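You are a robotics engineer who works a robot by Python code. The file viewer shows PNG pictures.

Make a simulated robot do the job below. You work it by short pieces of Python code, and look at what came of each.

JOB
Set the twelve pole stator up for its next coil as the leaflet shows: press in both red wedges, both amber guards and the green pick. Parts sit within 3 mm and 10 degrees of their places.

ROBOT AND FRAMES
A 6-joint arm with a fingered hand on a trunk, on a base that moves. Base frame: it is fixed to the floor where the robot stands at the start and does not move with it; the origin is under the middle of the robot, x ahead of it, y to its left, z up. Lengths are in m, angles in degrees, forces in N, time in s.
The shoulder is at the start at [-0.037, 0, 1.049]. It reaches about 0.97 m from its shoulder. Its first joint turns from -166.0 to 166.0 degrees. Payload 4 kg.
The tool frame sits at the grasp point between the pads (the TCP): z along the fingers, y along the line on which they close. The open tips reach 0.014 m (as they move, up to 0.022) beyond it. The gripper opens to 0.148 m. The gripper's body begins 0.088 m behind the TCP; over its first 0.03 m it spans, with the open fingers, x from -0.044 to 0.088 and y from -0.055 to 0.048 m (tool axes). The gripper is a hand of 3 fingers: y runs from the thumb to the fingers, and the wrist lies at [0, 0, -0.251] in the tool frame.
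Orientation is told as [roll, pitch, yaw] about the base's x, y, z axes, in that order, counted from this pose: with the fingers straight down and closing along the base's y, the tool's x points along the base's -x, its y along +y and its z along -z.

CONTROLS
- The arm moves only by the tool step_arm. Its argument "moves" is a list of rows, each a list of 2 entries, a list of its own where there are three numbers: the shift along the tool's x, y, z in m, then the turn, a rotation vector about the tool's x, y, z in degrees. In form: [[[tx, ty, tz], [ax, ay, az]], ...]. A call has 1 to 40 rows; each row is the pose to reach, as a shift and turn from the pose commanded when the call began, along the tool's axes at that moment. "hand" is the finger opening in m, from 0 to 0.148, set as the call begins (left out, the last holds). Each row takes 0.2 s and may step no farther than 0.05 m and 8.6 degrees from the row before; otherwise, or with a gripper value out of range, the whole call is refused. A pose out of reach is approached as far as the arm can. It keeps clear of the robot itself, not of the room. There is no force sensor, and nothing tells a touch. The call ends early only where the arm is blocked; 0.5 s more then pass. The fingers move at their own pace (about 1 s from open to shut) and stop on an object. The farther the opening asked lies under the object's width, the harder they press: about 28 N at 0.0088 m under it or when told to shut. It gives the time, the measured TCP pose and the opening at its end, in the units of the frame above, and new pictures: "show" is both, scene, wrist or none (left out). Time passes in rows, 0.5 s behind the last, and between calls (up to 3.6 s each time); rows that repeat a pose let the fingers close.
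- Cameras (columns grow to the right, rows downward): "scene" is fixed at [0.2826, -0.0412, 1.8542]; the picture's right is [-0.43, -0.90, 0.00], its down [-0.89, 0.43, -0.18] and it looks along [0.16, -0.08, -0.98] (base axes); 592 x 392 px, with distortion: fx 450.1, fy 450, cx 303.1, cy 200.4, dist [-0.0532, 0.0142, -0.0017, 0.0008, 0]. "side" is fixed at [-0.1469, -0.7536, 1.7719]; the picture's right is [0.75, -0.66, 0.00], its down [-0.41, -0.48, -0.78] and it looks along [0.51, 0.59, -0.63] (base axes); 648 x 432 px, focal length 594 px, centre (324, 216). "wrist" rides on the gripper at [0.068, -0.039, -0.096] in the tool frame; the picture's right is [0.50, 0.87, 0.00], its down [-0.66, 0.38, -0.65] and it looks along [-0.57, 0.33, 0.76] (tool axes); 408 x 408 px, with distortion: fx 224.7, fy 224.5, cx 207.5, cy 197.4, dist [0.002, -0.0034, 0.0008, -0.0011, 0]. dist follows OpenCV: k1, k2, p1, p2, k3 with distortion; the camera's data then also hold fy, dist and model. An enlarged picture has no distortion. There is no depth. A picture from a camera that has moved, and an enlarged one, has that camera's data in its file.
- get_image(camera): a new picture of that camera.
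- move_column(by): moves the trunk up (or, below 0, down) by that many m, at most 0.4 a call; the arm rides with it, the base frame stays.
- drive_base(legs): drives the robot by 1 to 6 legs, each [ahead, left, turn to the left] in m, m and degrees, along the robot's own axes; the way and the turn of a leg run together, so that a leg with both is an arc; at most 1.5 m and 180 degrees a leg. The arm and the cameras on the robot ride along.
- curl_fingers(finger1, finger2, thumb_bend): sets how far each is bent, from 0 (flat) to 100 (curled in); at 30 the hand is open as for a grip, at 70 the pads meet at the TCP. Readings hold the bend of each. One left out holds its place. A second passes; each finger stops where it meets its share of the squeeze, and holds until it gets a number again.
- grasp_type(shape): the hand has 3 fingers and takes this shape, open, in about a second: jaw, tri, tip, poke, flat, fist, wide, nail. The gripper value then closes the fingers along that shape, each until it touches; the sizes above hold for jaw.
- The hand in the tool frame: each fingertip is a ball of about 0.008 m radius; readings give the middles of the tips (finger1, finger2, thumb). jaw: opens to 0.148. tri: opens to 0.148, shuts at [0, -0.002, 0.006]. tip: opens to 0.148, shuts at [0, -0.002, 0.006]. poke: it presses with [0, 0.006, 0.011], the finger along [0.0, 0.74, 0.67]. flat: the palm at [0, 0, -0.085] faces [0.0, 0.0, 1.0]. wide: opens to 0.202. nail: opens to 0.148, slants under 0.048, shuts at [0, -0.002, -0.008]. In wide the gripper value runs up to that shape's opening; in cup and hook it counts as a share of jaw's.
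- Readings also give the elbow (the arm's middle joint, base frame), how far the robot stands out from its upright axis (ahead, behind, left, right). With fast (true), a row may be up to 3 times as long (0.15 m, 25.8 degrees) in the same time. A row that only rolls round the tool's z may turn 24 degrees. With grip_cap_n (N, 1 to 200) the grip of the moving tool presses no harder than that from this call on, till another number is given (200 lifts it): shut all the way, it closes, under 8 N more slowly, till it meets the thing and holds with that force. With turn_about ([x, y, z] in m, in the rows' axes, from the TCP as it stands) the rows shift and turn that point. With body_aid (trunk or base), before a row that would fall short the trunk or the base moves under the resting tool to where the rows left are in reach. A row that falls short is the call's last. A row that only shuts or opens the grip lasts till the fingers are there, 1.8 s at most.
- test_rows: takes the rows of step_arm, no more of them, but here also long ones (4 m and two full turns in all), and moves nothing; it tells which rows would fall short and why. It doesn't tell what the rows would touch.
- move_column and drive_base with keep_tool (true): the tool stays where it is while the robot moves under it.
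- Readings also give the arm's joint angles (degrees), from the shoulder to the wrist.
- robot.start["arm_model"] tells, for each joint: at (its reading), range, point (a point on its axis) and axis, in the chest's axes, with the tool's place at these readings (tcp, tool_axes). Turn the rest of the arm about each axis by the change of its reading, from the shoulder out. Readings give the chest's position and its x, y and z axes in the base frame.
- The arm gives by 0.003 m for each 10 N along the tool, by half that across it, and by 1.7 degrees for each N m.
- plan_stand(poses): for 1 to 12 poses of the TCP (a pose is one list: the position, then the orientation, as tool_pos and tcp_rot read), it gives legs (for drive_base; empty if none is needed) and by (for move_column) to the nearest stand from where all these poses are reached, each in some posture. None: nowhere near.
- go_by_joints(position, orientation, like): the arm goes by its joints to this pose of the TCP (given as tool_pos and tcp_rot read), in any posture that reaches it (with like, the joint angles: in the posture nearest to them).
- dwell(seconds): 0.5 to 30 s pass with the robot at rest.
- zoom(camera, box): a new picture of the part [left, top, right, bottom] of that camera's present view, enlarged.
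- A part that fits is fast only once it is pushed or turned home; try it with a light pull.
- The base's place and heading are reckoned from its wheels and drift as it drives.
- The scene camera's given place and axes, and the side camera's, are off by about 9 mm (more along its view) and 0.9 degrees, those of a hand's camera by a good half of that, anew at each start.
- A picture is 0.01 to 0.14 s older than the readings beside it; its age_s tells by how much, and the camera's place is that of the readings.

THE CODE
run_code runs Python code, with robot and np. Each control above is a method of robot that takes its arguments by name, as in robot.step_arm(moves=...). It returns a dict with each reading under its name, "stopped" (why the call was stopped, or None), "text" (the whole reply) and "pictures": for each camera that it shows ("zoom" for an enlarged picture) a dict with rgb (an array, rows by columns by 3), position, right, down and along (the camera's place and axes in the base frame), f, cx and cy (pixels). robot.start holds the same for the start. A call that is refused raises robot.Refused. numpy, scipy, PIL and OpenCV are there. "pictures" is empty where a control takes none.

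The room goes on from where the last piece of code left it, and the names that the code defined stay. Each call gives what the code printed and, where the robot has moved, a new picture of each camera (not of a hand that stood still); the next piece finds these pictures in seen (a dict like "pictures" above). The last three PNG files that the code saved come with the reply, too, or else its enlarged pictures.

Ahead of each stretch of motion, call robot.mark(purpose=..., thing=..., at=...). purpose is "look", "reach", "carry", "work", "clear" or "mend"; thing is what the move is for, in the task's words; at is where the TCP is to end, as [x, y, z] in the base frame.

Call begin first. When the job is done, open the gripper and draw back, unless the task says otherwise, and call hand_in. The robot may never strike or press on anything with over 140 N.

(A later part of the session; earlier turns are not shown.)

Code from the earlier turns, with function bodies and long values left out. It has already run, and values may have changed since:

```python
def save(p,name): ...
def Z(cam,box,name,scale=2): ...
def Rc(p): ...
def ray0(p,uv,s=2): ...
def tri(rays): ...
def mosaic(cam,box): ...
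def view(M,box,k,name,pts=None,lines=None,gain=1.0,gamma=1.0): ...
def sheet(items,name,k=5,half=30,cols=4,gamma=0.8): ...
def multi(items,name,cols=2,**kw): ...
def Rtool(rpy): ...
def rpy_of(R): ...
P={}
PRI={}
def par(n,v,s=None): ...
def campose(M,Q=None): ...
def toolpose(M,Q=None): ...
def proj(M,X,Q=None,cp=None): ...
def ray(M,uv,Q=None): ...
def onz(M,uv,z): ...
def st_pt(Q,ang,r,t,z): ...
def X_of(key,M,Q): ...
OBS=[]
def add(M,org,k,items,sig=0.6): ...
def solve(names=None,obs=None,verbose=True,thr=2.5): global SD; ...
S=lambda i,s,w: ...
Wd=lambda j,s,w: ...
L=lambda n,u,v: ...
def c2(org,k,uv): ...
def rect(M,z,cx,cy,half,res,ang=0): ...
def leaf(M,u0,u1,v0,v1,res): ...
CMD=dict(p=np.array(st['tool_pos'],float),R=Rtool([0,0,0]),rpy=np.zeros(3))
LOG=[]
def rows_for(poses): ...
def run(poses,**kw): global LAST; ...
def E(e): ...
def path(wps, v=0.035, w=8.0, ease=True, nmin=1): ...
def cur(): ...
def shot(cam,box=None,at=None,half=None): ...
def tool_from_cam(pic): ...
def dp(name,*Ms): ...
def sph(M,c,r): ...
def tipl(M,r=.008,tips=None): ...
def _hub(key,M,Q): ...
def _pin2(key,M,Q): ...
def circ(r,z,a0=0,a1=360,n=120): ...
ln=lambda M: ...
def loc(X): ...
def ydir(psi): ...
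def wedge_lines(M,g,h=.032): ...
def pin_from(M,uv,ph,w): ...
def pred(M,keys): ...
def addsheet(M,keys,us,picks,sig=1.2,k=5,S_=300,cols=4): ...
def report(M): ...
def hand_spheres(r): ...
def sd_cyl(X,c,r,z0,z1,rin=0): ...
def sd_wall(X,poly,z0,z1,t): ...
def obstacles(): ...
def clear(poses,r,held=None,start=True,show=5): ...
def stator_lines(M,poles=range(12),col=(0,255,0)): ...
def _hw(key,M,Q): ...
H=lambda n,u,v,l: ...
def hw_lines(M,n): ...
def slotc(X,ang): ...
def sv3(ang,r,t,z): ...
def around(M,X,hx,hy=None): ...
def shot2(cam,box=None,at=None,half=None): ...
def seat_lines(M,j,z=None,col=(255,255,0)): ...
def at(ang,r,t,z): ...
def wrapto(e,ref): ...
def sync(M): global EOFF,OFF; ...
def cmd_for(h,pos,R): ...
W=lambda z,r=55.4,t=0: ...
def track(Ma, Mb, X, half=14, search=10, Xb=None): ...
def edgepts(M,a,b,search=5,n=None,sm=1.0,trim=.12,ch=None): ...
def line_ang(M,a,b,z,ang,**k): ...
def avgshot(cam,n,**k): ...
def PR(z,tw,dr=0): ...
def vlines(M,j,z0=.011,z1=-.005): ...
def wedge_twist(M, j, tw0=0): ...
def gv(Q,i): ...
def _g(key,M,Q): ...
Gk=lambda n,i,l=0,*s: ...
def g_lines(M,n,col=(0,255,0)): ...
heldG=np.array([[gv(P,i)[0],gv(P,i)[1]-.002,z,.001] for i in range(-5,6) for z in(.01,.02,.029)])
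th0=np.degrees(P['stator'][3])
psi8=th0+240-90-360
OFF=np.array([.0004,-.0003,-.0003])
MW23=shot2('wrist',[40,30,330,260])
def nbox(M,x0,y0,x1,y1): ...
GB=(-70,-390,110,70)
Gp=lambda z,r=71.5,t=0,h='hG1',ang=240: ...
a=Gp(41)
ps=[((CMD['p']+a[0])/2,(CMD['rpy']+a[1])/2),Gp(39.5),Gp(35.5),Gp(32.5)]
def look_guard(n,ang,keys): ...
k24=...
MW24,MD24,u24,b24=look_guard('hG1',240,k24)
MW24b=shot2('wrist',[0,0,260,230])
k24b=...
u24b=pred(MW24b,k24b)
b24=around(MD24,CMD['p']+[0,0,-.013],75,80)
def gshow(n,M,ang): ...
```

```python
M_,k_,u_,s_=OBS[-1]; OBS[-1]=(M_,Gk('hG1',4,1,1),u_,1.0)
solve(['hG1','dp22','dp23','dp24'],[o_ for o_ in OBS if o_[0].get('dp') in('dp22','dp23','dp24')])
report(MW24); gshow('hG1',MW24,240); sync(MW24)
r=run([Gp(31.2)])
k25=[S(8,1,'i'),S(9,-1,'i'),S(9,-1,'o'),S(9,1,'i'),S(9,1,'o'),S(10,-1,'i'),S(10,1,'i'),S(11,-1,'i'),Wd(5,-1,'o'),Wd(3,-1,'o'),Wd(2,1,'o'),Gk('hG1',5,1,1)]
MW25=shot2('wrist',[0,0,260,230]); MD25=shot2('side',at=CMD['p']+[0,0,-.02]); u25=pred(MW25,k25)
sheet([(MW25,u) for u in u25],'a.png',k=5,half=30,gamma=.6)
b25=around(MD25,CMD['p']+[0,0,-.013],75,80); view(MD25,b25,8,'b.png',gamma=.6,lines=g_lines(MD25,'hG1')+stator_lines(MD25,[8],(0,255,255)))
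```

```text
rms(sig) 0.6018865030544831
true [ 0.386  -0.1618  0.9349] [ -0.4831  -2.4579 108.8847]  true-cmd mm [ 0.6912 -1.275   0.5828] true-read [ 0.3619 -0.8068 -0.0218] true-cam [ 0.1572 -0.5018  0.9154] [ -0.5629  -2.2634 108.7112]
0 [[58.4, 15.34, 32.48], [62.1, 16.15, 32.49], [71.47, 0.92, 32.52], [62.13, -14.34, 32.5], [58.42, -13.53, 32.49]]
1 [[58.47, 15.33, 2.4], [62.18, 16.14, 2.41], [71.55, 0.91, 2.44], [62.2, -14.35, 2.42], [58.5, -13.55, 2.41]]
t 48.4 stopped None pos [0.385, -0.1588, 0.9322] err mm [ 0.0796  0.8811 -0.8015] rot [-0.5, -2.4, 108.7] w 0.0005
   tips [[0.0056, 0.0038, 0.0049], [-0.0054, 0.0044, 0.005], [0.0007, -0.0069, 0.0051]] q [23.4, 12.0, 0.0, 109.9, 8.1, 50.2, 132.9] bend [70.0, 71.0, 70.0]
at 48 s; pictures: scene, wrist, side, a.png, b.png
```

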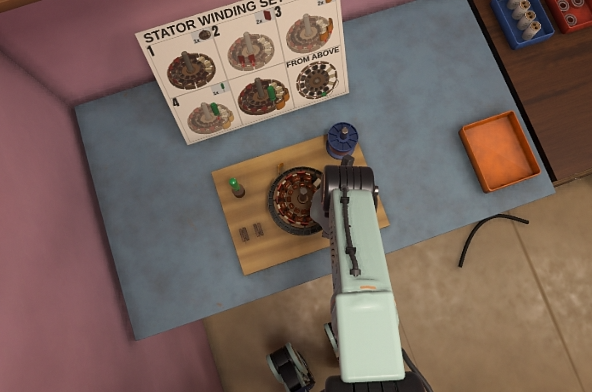

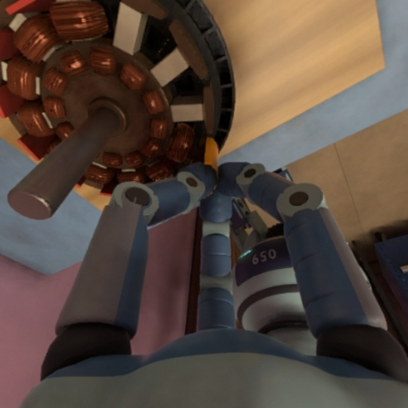

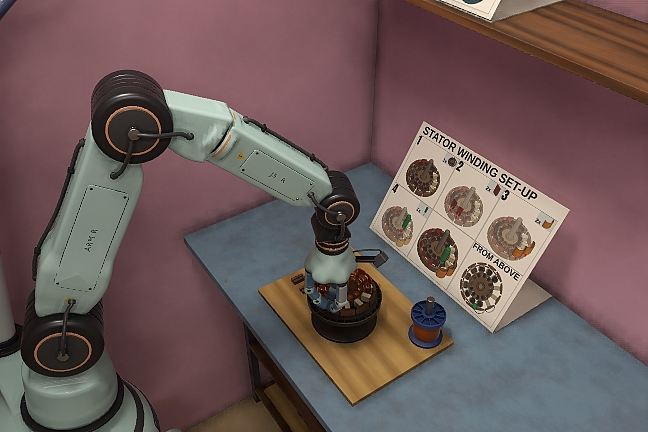

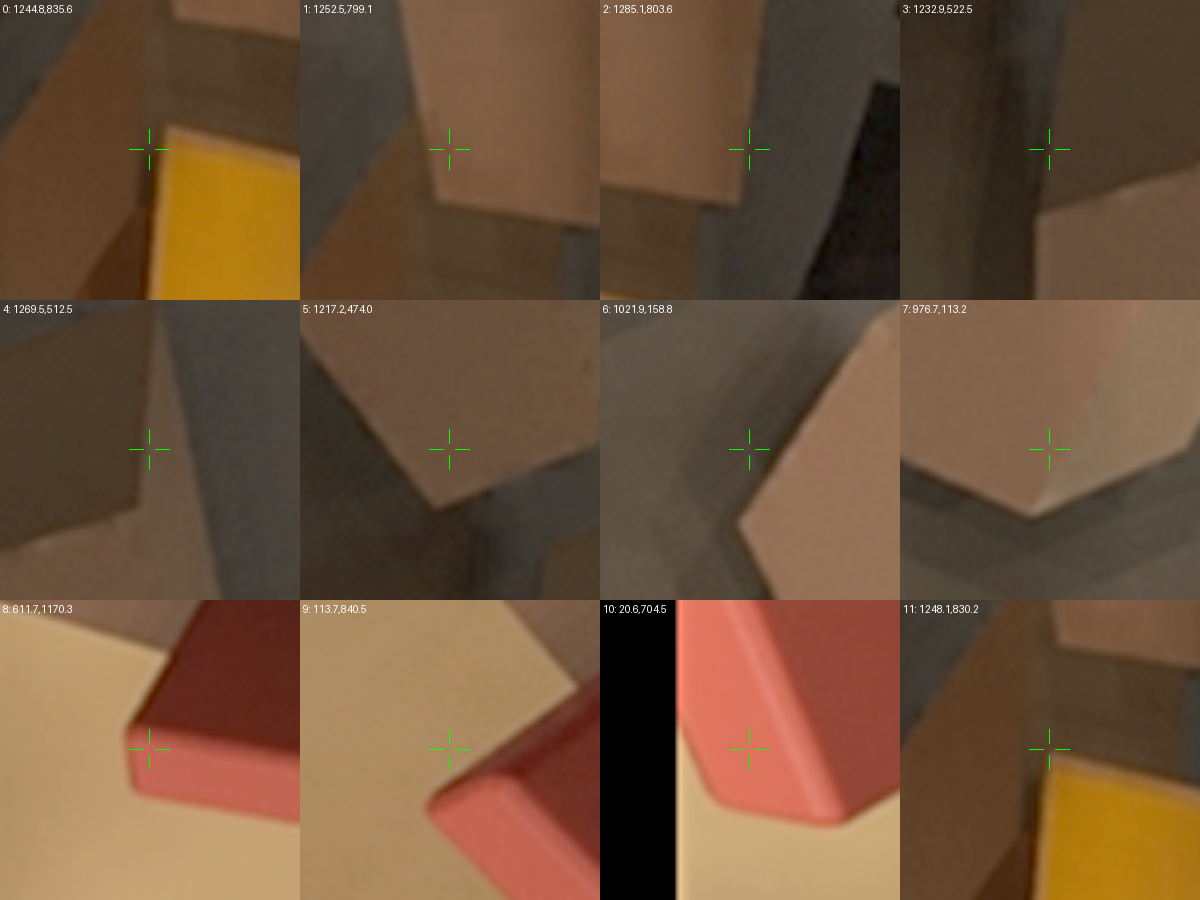

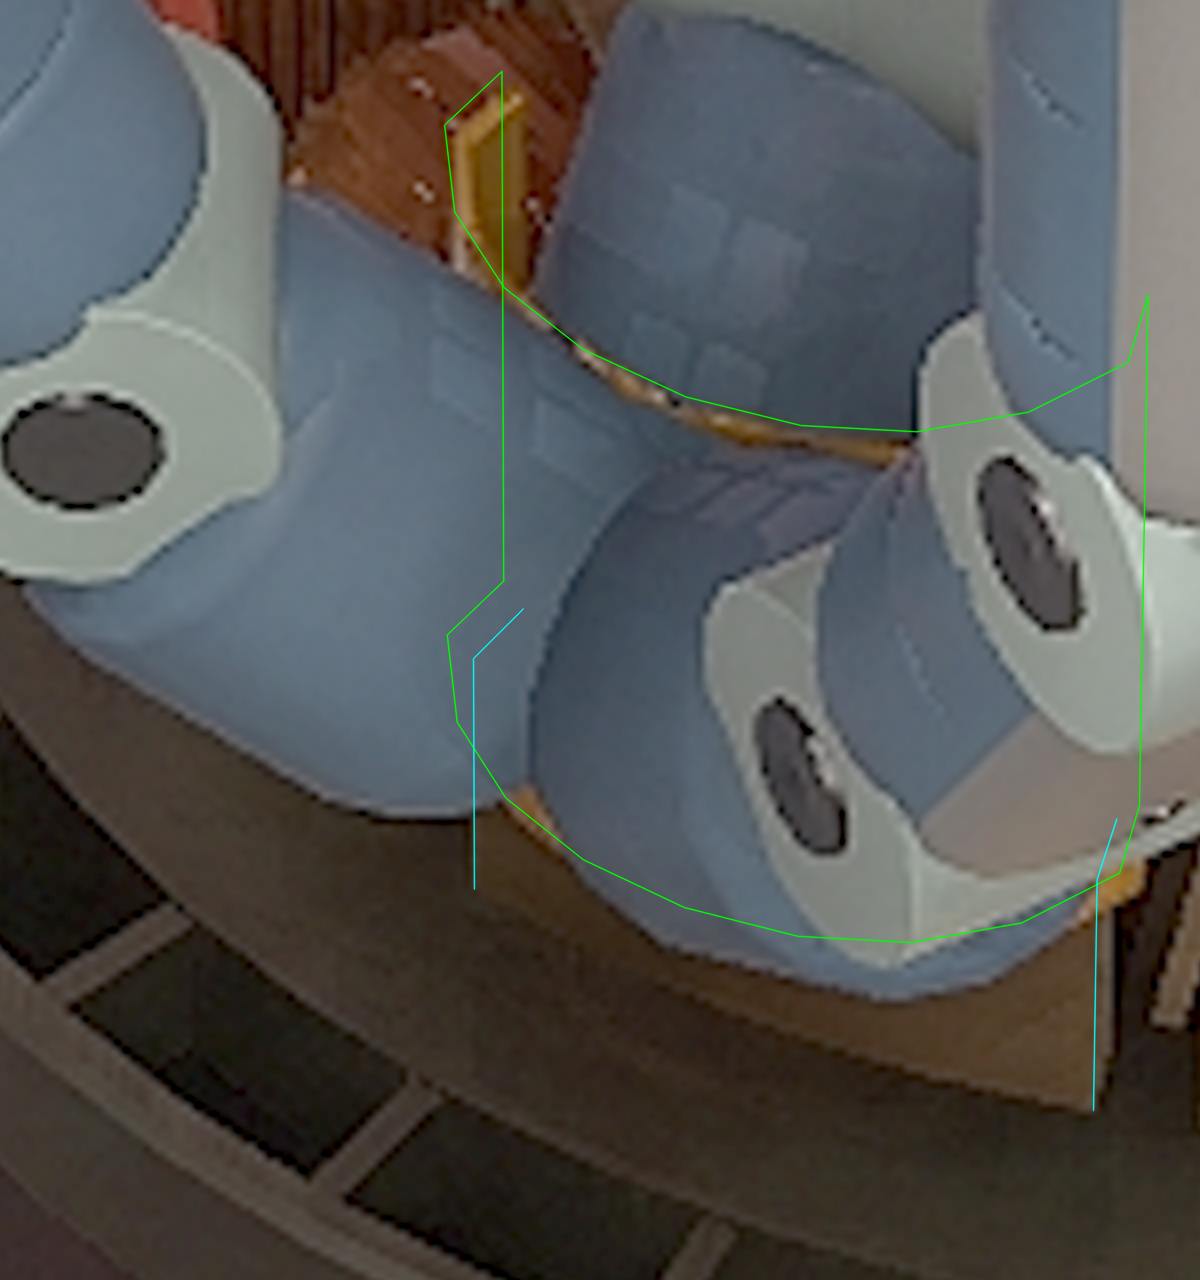

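```python
dp('dp25',MW25,MD25); PRI['dp25']=(np.zeros(6),np.array([.001]*3+[.002]*3))
addsheet(MW25,k25,u25,[None,(437,200),(739,207),(1037,215),(137,505),(438,509),(737,522),(1031,518),(131,795,2),(422,806,2),(713,803,2),(1050,753)],sig=1.0)
add(MD25,b25[:2],8,[(Gk('hG1',-5),(523,91)),(Gk('hG1',-4),(461,138)),(Gk('hG1',4,1,1),(1143,884))],.7)
solve(['dp25'],[o_ for o_ in OBS if o_[0].get('dp')=='dp25']); report(MW25); gshow('hG1',MW25,240)
for c_,e_,r_ in LOG[-4:]: print(c_,r_['joint angles'])
```

```text
rms(sig) 0.6352734517878003
true [ 0.3861 -0.1616  0.9328] [ -0.5284  -2.4009 108.8976]  true-cmd mm [ 1.1692 -1.9592 -0.1917] true-read [ 0.478  -0.6842 -0.7745] true-cam [ 0.056  -2.7103  0.6902] [ -0.5218  -2.4192 108.8654]
0 [[58.24, 15.24, 30.41], [61.95, 16.05, 30.42], [71.32, 0.81, 30.42], [61.98, -14.44, 30.39], [58.27, -13.64, 30.39]]
1 [[58.3, 15.26, 0.33], [62.0, 16.07, 0.33], [71.38, 0.83, 0.34], [62.03, -14.42, 0.31], [58.33, -13.62, 0.31]]
[ 0.5986 -0.105   0.8437] [9.5, 44.5, 0.0, 65.5, 1.8, 59.8, -19.1]
[ 0.3857 -0.1618  0.9455] [22.4, 10.5, 0.0, 109.6, 5.1, 50.9, 131.9]
[ 0.3853 -0.1605  0.9343] [23.5, 12.0, 0.0, 109.7, 8.1, 50.4, 132.8]
[ 0.3849 -0.1597  0.933 ] [23.4, 12.0, 0.0, 109.9, 8.1, 50.2, 132.9]
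at 48 s; pictures: none, as the robot has not moved
```

```python
sync(MW25)
r=run([Gp(30.5,t=-.1)])
def autoloc(Mref,M,keys,name,sig=1.0,half=16,search=18,prior=(.001,.002),extra=()):
    # carry picked points over from an earlier wrist picture by patch matching, then solve the hand pose
    dp(name,M,*extra); PRI[name]=(np.zeros(6),np.array([prior[0]]*3+[prior[1]]*3)); sc=[]
    for k in keys:
        X=X_of(k,Mref,P); u=proj(M,X); ua=proj(Mref,X)
        if min(u.min(),ua.min())<half+3 or u[0]>M['rgb'].shape[1]-half or u[1]>M['rgb'].shape[0]-half: continue
        u,d,c=track(Mref,M,X,half,search); sc.append(round(float(c),2))
        if c>.85: OBS.append((M,k,u,sig))
    print(sc); solve([name],[o_ for o_ in OBS if o_[0].get('dp')==name]); return report(M)
KS=[S(9,-1,'i'),S(9,-1,'o'),S(9,1,'i'),S(9,1,'o'),S(10,-1,'i'),S(10,-1,'o'),S(10,1,'i'),S(10,1,'o'),S(11,-1,'i'),Wd(5,-1,'o'),Wd(4,1,'o'),Wd(3,1,'o'),Wd(3,-1,'o'),Wd(0,1,'i')]
MW26=shot2('wrist',[0,0,260,230]); MD26=shot2('side',at=CMD['p']+[0,0,-.02])
autoloc(MW25,MW26,KS,'dp26',extra=(MD26,)); gshow('hG1',MW26,240)
view(MD26,around(MD26,CMD['p']+[0,0,-.013],75,80),8,'b.png',gamma=.6,lines=g_lines(MD26,'hG1')+stator_lines(MD26,[8],(0,255,255)))
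```

```text
t 48.8 stopped None pos [0.3849, -0.1592, 0.9338] err mm [ 0.4963 -0.2953  0.724 ] rot [-0.5, -2.4, 108.7] w 0.0005
   tips [[0.0056, 0.0038, 0.0049], [-0.0054, 0.0044, 0.005], [0.0007, -0.0069, 0.0051]] q [23.4, 11.8, 0.0, 110.0, 8.1, 50.1, 132.9] bend [70.0, 71.0, 70.0]
[0.98, 0.98, 0.99, 0.98, 0.99, 0.99, 0.99, 0.99, 0.99, 1.0, 1.0, 0.91, 0.99, 1.0]
rms(sig) 0.8226854828237838
  big wrist ('wedge', 3, 1, 'o') [3.0539 2.1763]
true [ 0.3855 -0.1609  0.9327] [ -0.5546  -2.4018 108.9237]  true-cmd mm [ 1.0915 -1.9493 -0.3295] true-read [-0.0777  0.0099 -0.1377] true-cam [ 0.6287 -2.3079  1.4605] [ -0.5309  -2.3975 108.7565]
0 [[58.48, 14.28, 30.35], [62.19, 15.09, 30.36], [71.57, -0.14, 30.36], [62.23, -15.4, 30.34], [58.52, -14.6, 30.33]]
1 [[58.52, 14.3, 0.27], [62.23, 15.11, 0.28], [71.61, -0.12, 0.28], [62.27, -15.38, 0.26], [58.56, -14.58, 0.25]]
at 49 s; pictures: scene, wrist, side, b.png
```

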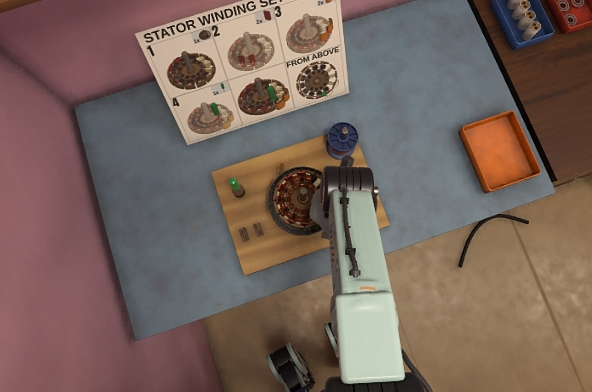

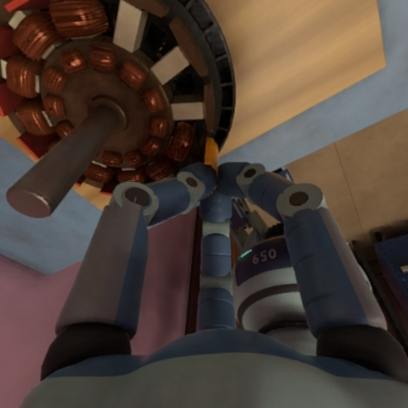

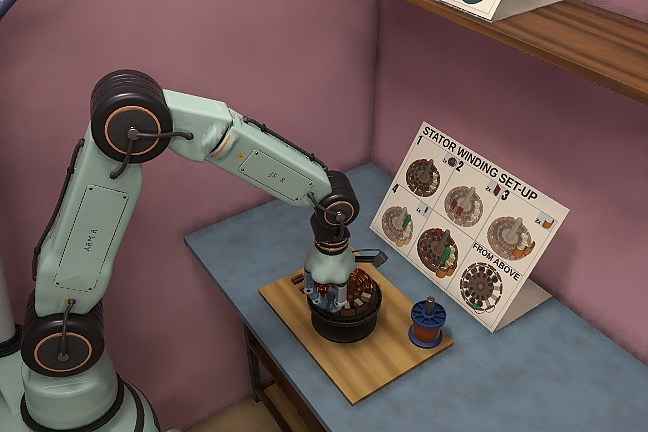

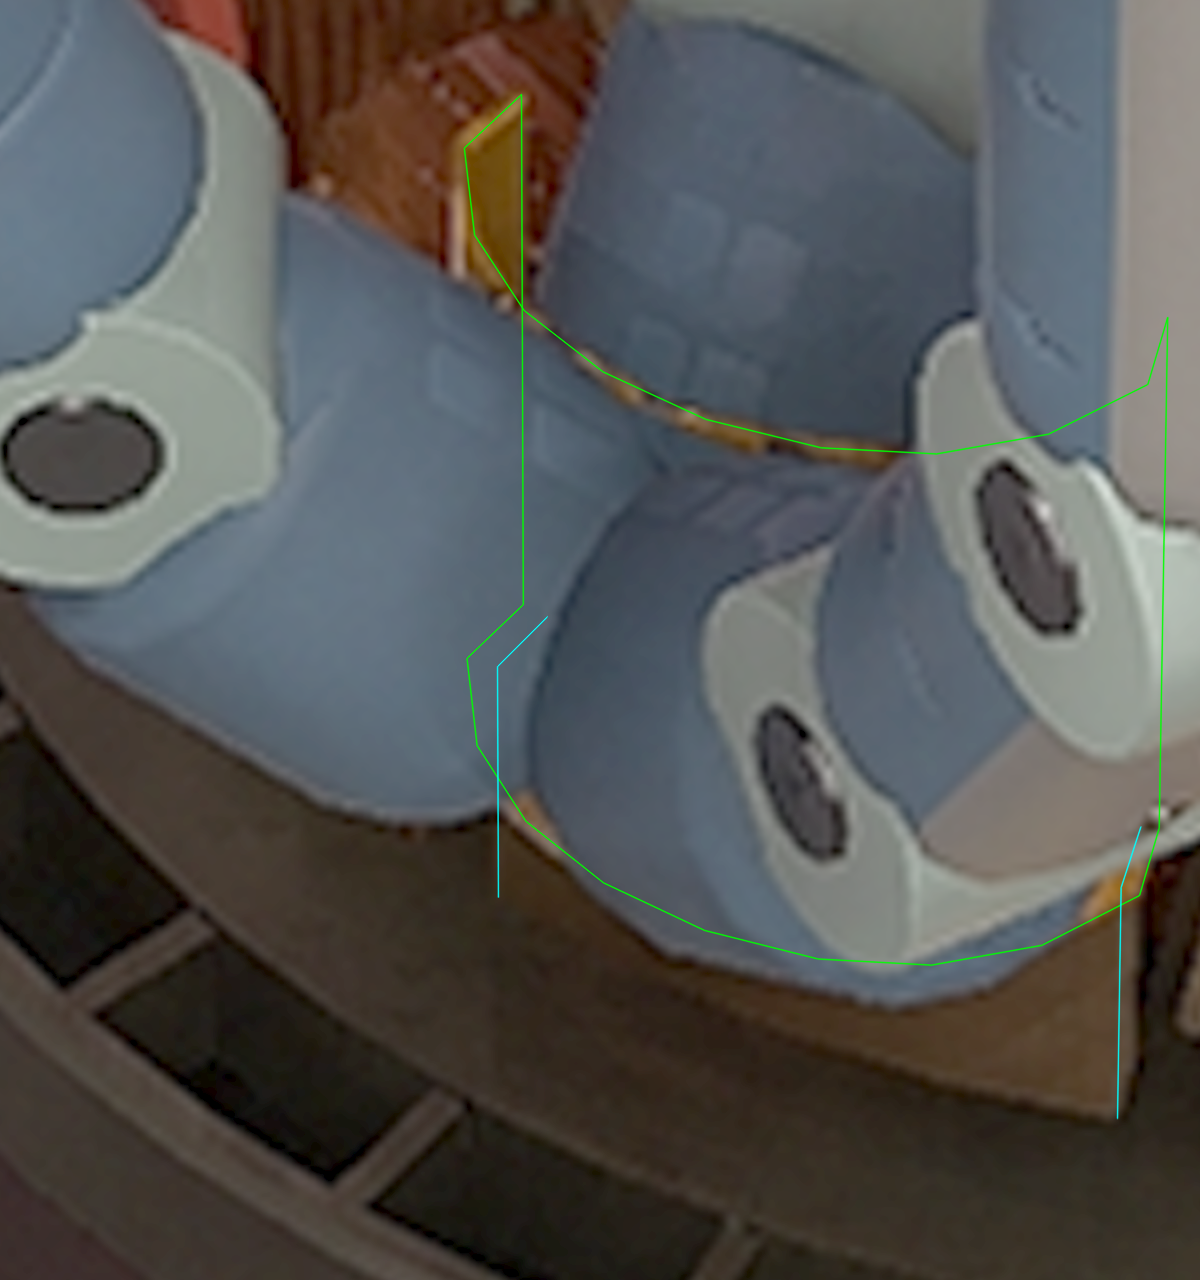

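```python
sync(MW26)
for z in(20,19,18): clear([Gp(z)],8,start=False,show=3)
r=run([Gp(28.5),Gp(26),Gp(24)])
MW27=shot2('wrist',[0,0,260,230]); MD27=shot2('side',at=CMD['p']+[0,0,-.02])
autoloc(MW26,MW27,KS,'dp27',extra=(MD27,)); gshow('hG1',MW27,240)
multi([(MW27,nbox(MW27,-170,-470,130,-20),2,dict(lines=g_lines(MW27,'hG1')+stator_lines(MW27,[7,8,9,10],(0,255,255)))),(MD27,around(MD27,CMD['p']+[0,0,-.015],70,75),6,dict(lines=g_lines(MD27,'hG1')))],'b.png',gamma=.6)
```

```text
clearance: [('stator', 4.2, 'row0', 'sph62'), ('coils', 4.5, 'row0', 'sph62'), ('shaft', 9.2, 'row0', 'sph48')]
clearance: [('stator', 3.2, 'row0', 'sph62'), ('coils', 3.8, 'row0', 'sph61'), ('shaft', 9.2, 'row0', 'sph48')]
clearance: [('stator', 2.2, 'row0', 'sph62'), ('coils', 3.2, 'row0', 'sph61'), ('shaft', 9.2, 'row0', 'sph48')]
t 49.7 stopped None pos [0.3849, -0.1584, 0.9264] err mm [ 0.3799  0.6068 -0.3137] rot [-0.9, -2.7, 108.7] w 0.0006
   tips [[0.0056, 0.0038, 0.0049], [-0.0054, 0.0044, 0.005], [0.0007, -0.0069, 0.0051]] q [23.5, 12.4, 0.0, 110.5, 8.9, 49.1, 132.1] bend [70.0, 71.0, 70.0]
[0.85, 0.79, 0.99, 0.98, 0.98, 0.98, 0.81, 0.9, 0.52, 0.97, 0.99, 0.86, 0.99]
rms(sig) 1.802792882697382
  big wrist ('shoe', 10, 1, 'o') [ 4.7928 -3.3069]
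  big wrist ('wedge', 3, 1, 'o') [4.1354 1.555 ]
true [ 0.3853 -0.1596  0.9273] [ -0.6271  -2.4785 109.0202]  true-cmd mm [ 0.8082 -0.6012  0.568 ] true-read [-0.2833  1.3481  0.8974] true-cam [ 0.4523 -2.2428  1.2616] [ -0.8869  -2.6093 108.9065]
0 [[58.13, 13.04, 24.89], [61.83, 13.86, 24.89], [71.24, -1.36, 24.9], [61.92, -16.63, 24.9], [58.22, -15.84, 24.9]]
1 [[58.13, 13.02, -5.19], [61.83, 13.84, -5.19], [71.24, -1.38, -5.18], [61.92, -16.65, -5.18], [58.22, -15.86, -5.18]]
at 50 s; pictures: scene, wrist, side, b.png
```

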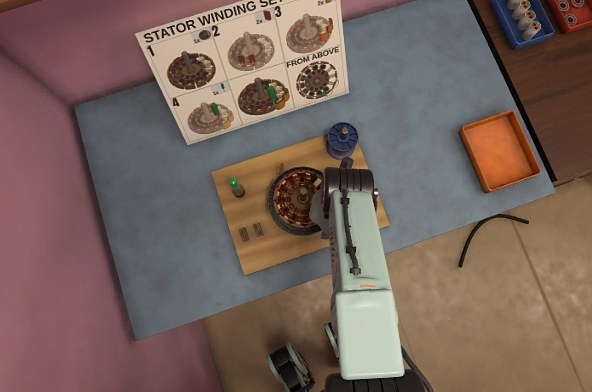

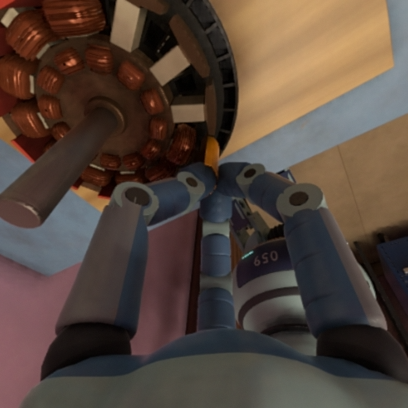

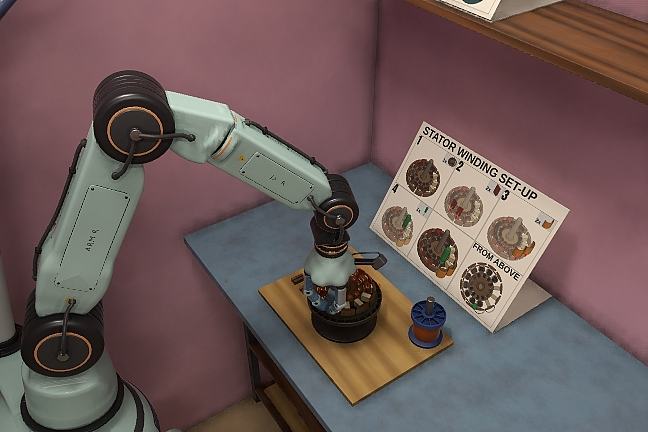

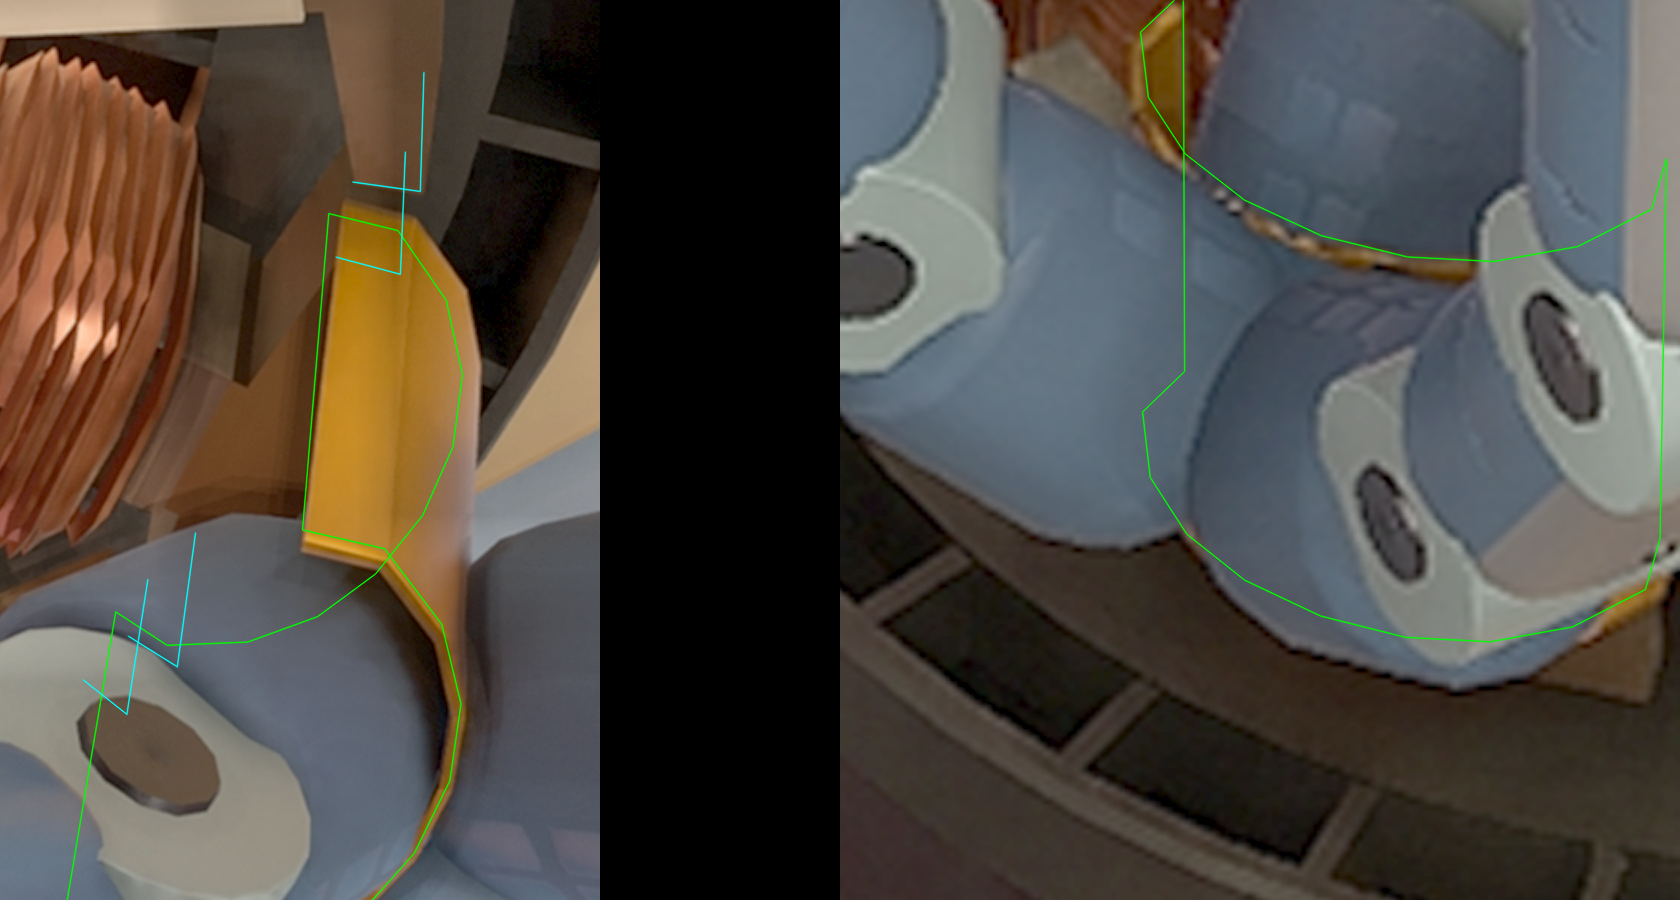

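```python
b27w=nbox(MW27,*GB); b27d=around(MD27,CMD['p']+[0,0,-.011],75,80)
multi([(MW27,b27w,2.8),(MD27,b27d,8)],'b.png',gamma=.6)
u27=pred(MW27,KS[:12]); sheet([(MW27,u) for u in u27],'a.png',k=5,half=30,gamma=.6)
```

```text
at 50 s; pictures: a.png
```

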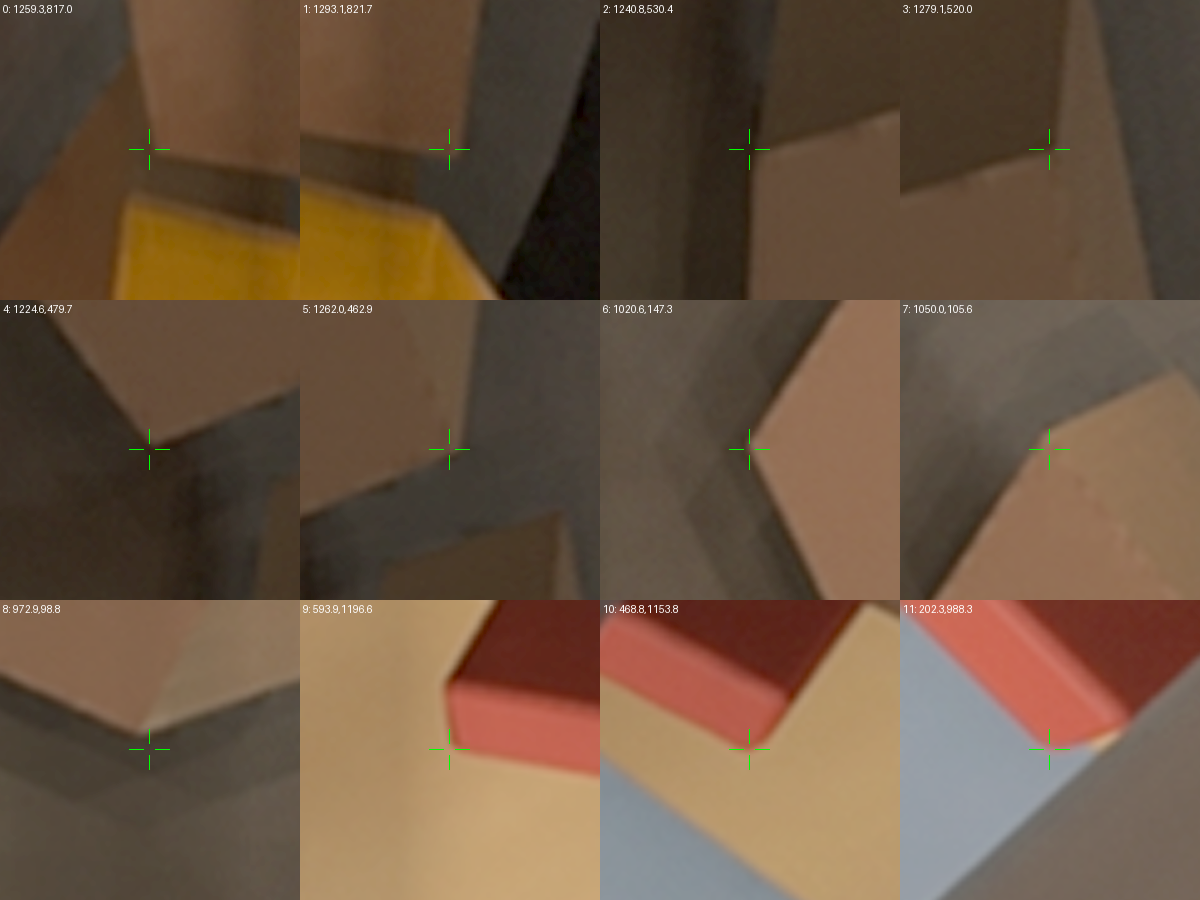

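```python
multi([(MW27,b27w,2.8),(MD27,b27d,8)],'c.png',gamma=.6)
OBS[:]=[o_ for o_ in OBS if o_[0].get('dp')!='dp27']; PRI['dp27']=(np.zeros(6),np.array([.002]*3+[.006]*3))
addsheet(MW27,KS[:12],u27,[(153,153),(455,157),(754,156),(1053,149),(151,447),(455,447),(749,447),(1046,435),(143,736),(453,749,2),(751,756,2),(1048,753,2)],sig=1.0)
solve(['dp27'],[o_ for o_ in OBS if o_[0].get('dp')=='dp27']); report(MW27); gshow('hG1',MW27,240)
```

```text
rms(sig) 0.4975725374879018
true [ 0.3853 -0.1595  0.9268] [ -0.7154  -2.6799 108.9727]  true-cmd mm [ 0.7503 -0.4783  0.0526] true-read [-0.3412  1.471   0.3821] true-cam [ 0.3943 -2.1199  0.7463] [ -0.8869  -2.6093 108.9065]
0 [[58.15, 12.92, 24.35], [61.85, 13.73, 24.34], [71.24, -1.49, 24.38], [61.92, -16.76, 24.46], [58.21, -15.96, 24.46]]
1 [[58.1, 12.8, -5.73], [61.8, 13.61, -5.74], [71.19, -1.61, -5.7], [61.86, -16.88, -5.62], [58.16, -16.08, -5.62]]
at 50 s; pictures: none, as the robot has not moved
```

View /workdir/runs/start0/c.png

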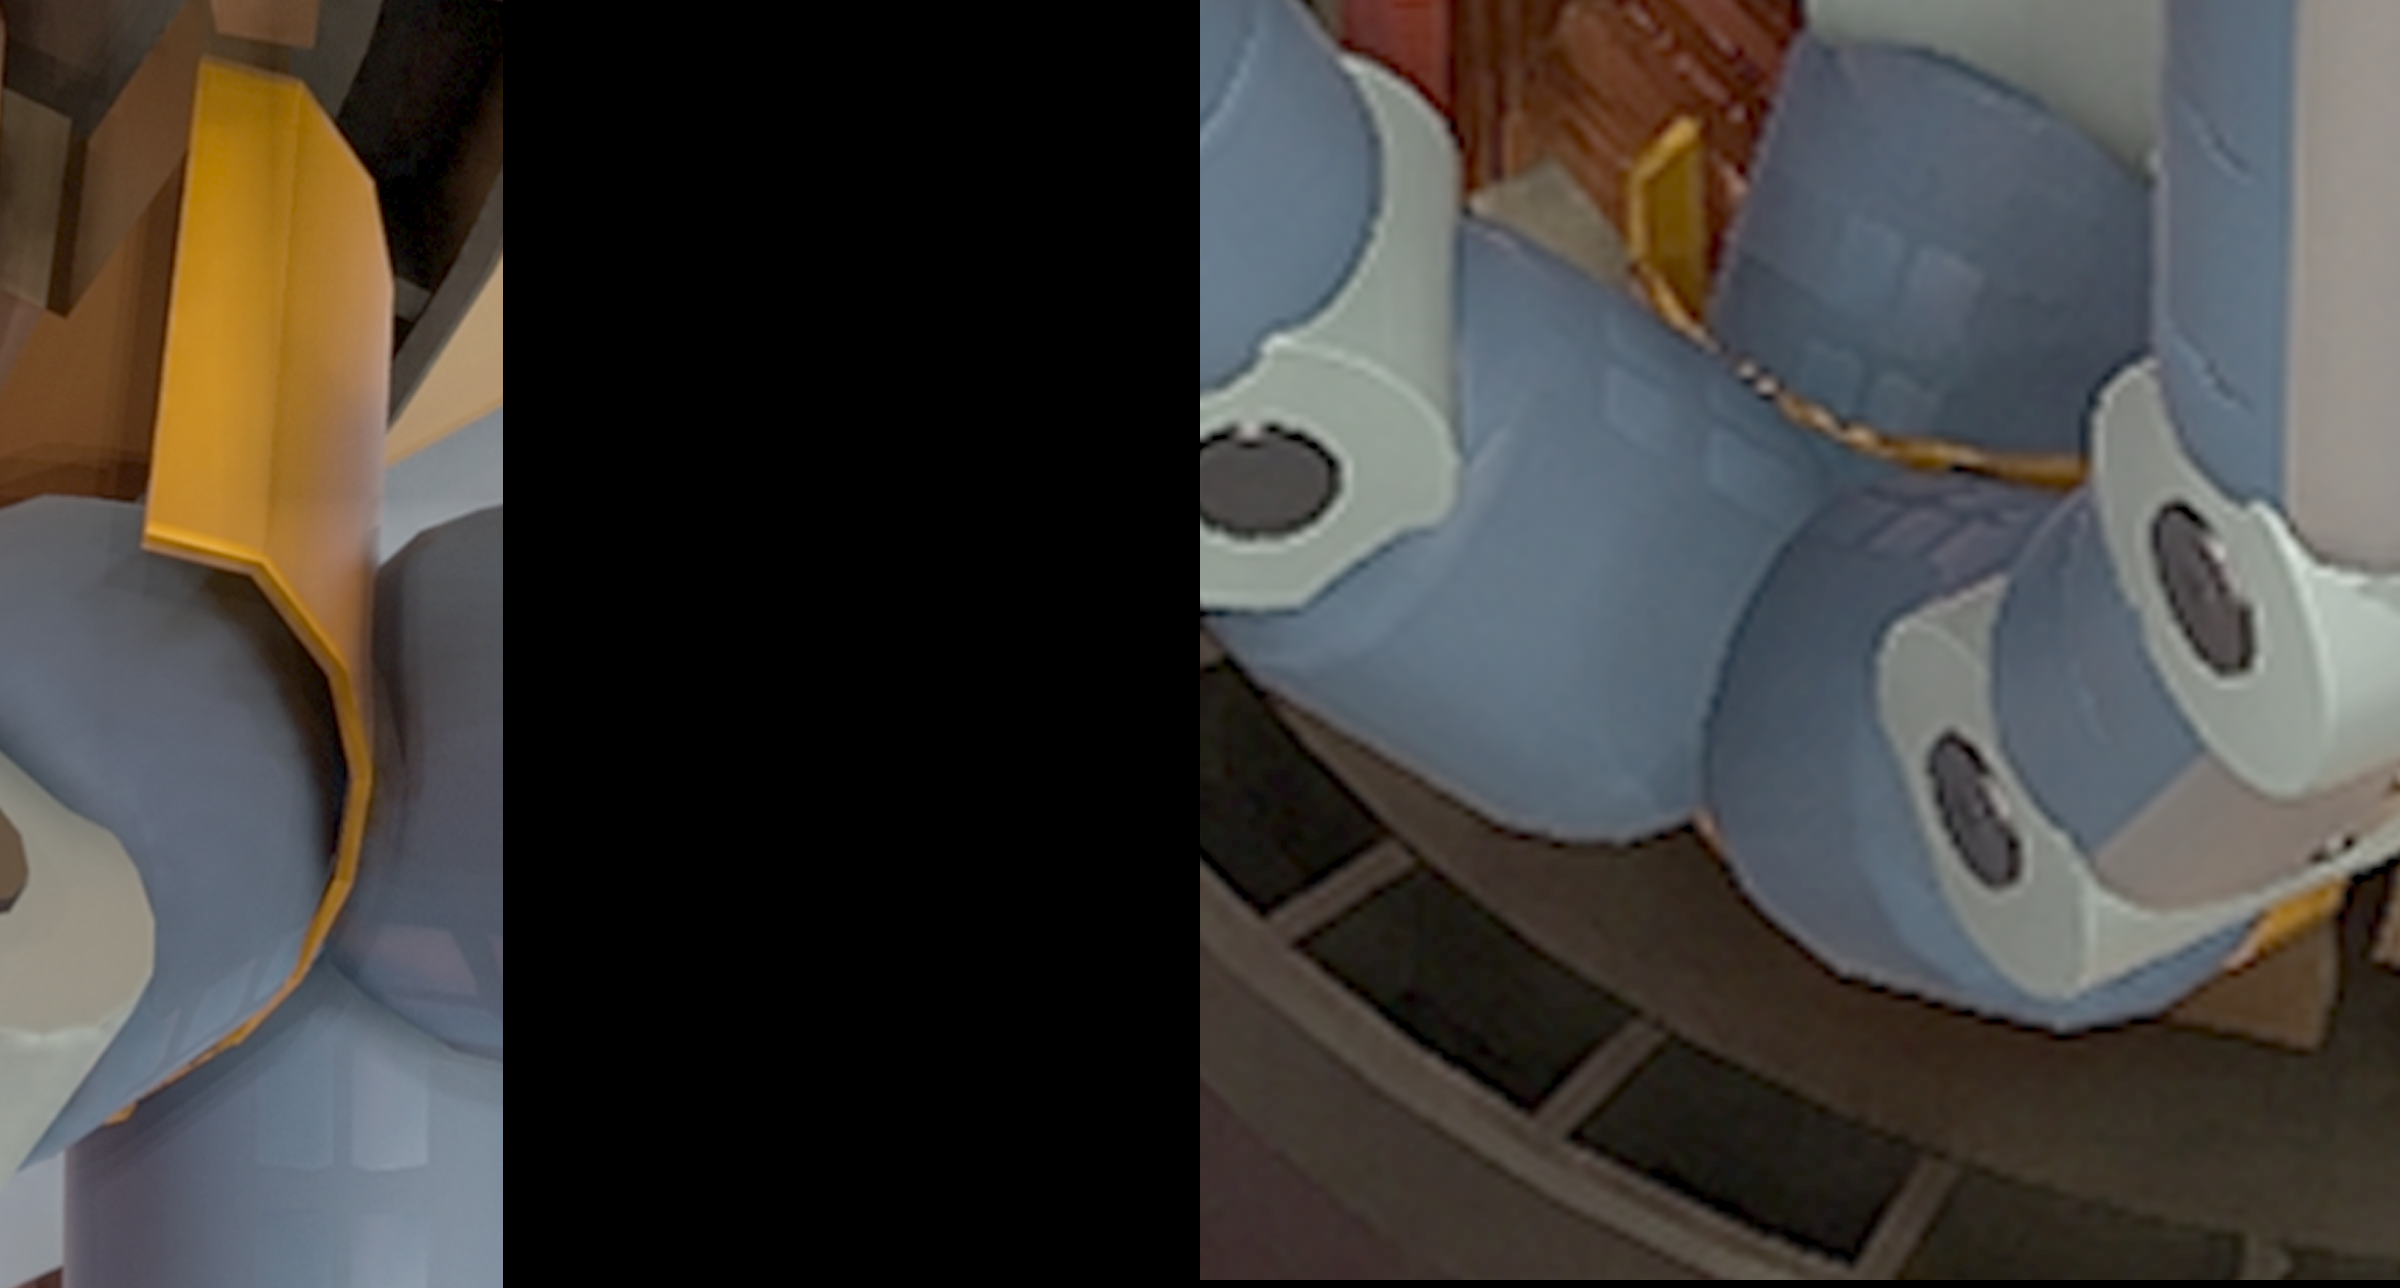

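```python
par('hG1b',P['hG1'],[.002,.002,.002,.1,.1,.1]); n='hG1b'
add(MW27,b27w[:2],2.8,[(Gk(n,5),(143,539)),(Gk(n,4),(257,567)),(Gk(n,3),(339,672)),(Gk(n,2),(361,777)),(Gk(n,1),(342,880)),(Gk(n,5,1,1),(202,57)),(Gk(n,4,1,1),(302,80)),(Gk(n,3,1,1),(376,180)),(Gk(n,2,1,1),(394,287))],.9)
add(MD27,b27d[:2],8,[(Gk(n,-5),(1693-1200,121)),(Gk(n,-4),(1636-1200,174)),(Gk(n,4,1,1),(2337-1200,910))],.8)
solve(['dp27',n],[o_ for o_ in OBS if o_[0].get('dp')=='dp27']); report(MW27); gshow(n,MW27,240); print(P[n][:3]*1e3,np.degrees(P[n][3:]))
```

```text
rms(sig) 0.5822624017569041
true [ 0.3853 -0.1595  0.9268] [ -0.7077  -2.6974 108.9773]  true-cmd mm [ 0.7546 -0.4888  0.0565] true-read [-0.3369  1.4605  0.386 ] true-cam [ 0.3986 -2.1304  0.7502] [ -0.8869  -2.6093 108.9065]
0 [[58.32, 12.57, 24.9], [62.03, 13.34, 24.95], [71.25, -1.97, 24.26], [61.76, -17.11, 23.52], [58.06, -16.27, 23.55]]
1 [[58.42, 13.98, -5.15], [62.13, 14.75, -5.1], [71.35, -0.56, -5.79], [61.86, -15.7, -6.53], [58.16, -14.87, -6.5]]
[ 0.6608 -2.0664  0.3255] [-0.8731  5.367  -3.2905]
at 50 s; pictures: none, as the robot has not moved
```

```python
sync(MW27); p0=CMD['p'].copy(); e0=CMD['rpy'].copy()
r=run([(p0+sv3(240,.1,.8,-1.5),e0),(p0+sv3(240,.2,1.4,-3.5),e0),(p0+sv3(240,.2,1.6,-5.5),e0)])
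MW28=shot2('wrist',[0,0,260,230]); MD28=shot2('side',at=CMD['p']+[0,0,-.02])
KS2=[S(9,1,'i'),S(9,1,'o'),S(10,-1,'i'),S(10,-1,'o'),S(10,1,'i'),S(11,-1,'i'),Wd(5,-1,'o'),Wd(4,1,'o'),Wd(3,-1,'o')]
autoloc(MW27,MW28,KS2,'dp28',extra=(MD28,),prior=(.0015,.005)); gshow('hG1b',MW28,240)
multi([(MW28,nbox(MW28,-170,-470,130,-20),2,dict(lines=g_lines(MW28,'hG1b')+stator_lines(MW28,[7,8,9,10],(0,255,255)))),(MD28,around(MD28,CMD['p']+[0,0,-.013],70,75),6,dict(lines=g_lines(MD28,'hG1b')))],'b.png',gamma=.6)
```

```text
t 50.6 stopped None pos [0.3854, -0.1598, 0.922] err mm [0.4458 0.7597 0.7863] rot [-0.9, -2.7, 108.7] w 0.0006
   tips [[0.0056, 0.0038, 0.0049], [-0.0054, 0.0044, 0.005], [0.0007, -0.0069, 0.0051]] q [23.7, 13.0, 0.0, 110.6, 9.0, 48.5, 131.8] bend [70.0, 71.0, 70.0]
[0.99, 0.95, 0.98, 0.98, 0.98, 0.98, 0.94, 0.93, 0.98]
rms(sig) 0.3777978346650024
true [ 0.3852 -0.1612  0.9216] [ -0.8183  -2.697  108.9683]  true-cmd mm [ 0.2568 -0.6613  0.3378] true-read [-0.4977 -0.1725  0.2813] true-cam [-0.8743  0.4346  0.436 ] [ -0.9781  -2.6525 108.8194]
0 [[59.05, 14.14, 19.71], [62.76, 14.91, 19.75], [71.98, -0.4, 19.05], [62.48, -15.54, 18.32], [58.78, -14.7, 18.35]]
1 [[59.09, 15.55, -10.34], [62.8, 16.33, -10.29], [72.02, 1.01, -11.0], [62.52, -14.13, -11.73], [58.83, -13.29, -11.69]]
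at 51 s; pictures: scene, wrist, side, b.png
```

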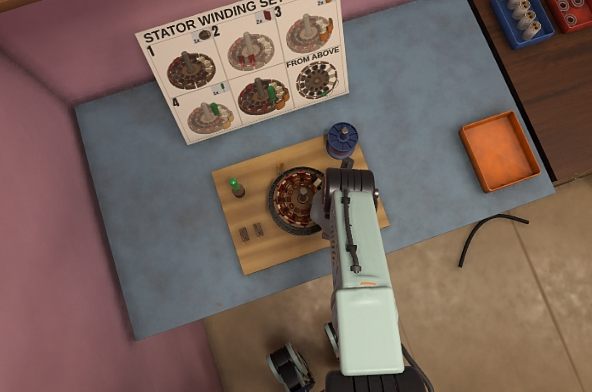

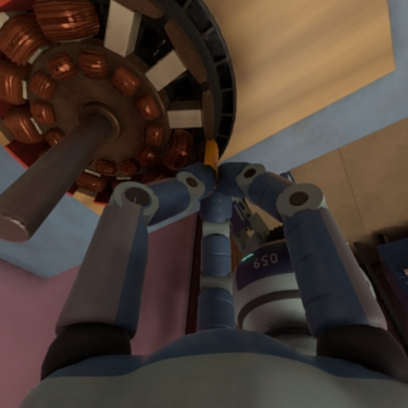

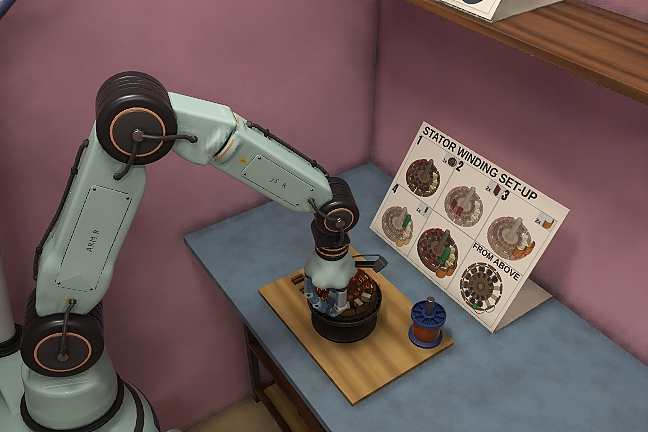

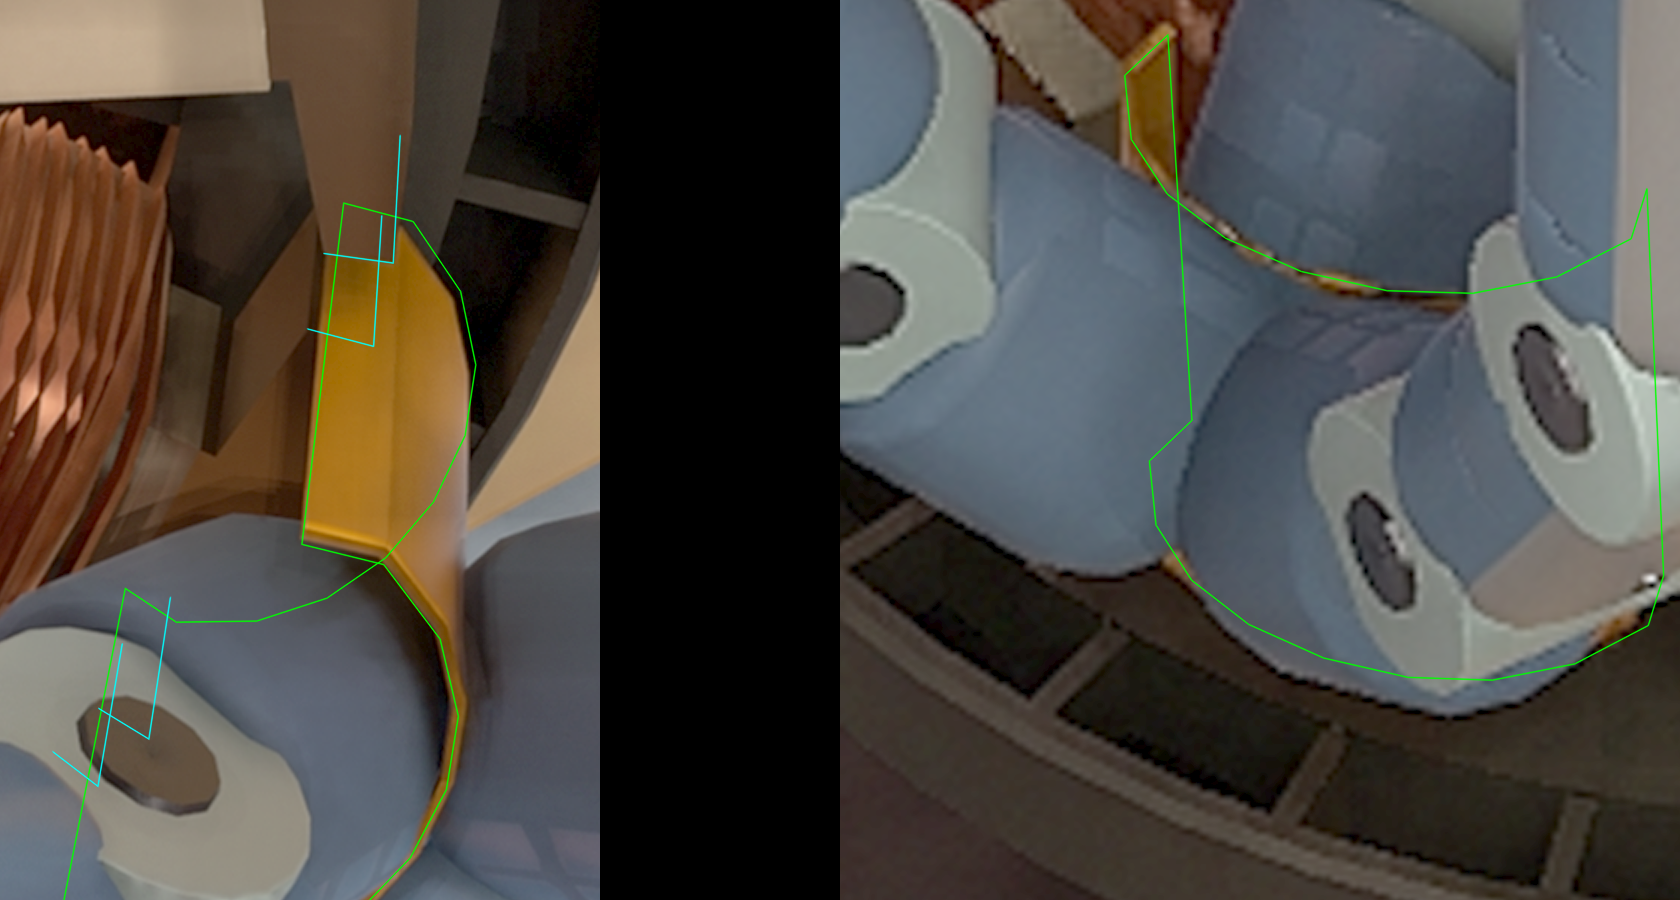

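```python
sync(MW28)
for r_ in(12,13,14): clear([(CMD['p']+OFF,CMD['rpy'])],r_,start=False,show=3)
robot.mark(purpose='work',thing='first amber guard',at=st_pt(P,240,.067,0,.024).round(4).tolist())
r=run([(CMD['p'],CMD['rpy'])],hand=0.009)
MW29=shot2('wrist',[130,80,290,230]); MD29=shot2('side',at=CMD['p']+[0,0,-.02])
def seatG(n,ang,z,r=71.7): P[n]=np.r_[st_pt(P,ang,r/1e3,0,z/1e3),P['stator'][3]+np.radians(ang-90)]
seatG('Gs',240,9)
multi([(MW29,nbox(MW29,-170,-470,130,-20),2,dict(lines=g_lines(MW29,'Gs')+stator_lines(MW29,[9],(0,255,255)))),(MD29,around(MD29,CMD['p']+[0,0,-.016],70,75),6,dict(lines=g_lines(MD29,'Gs')))],'b.png',gamma=.6)
```

```text
clearance: [('coils', 0.6, 'row0', 'sph62'), ('stator', 3.1, 'row0', 'sph62'), ('shaft', 8.9, 'row0', 'sph48')]
clearance: [('coils', -0.2, 'row0', 'sph62'), ('stator', 3.1, 'row0', 'sph62'), ('shaft', 8.3, 'row0', 'sph48')]
clearance: [('coils', -1.0, 'row0', 'sph62'), ('stator', 3.1, 'row0', 'sph62'), ('shaft', 7.8, 'row0', 'sph48')]
t 51.9 stopped None pos [0.3854, -0.1598, 0.9221] err mm [0.4458 0.7597 0.8863] rot [-0.9, -2.7, 108.7] w 0.0092
   tips [[0.011, 0.0061, 0.0049], [-0.0104, 0.0068, 0.0058], [0.0, -0.0115, 0.0066]] q [23.7, 13.0, 0.0, 110.6, 9.0, 48.5, 131.8] bend [68.0, 68.0, 68.0]
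at 52 s; pictures: scene, wrist, side, b.png
```

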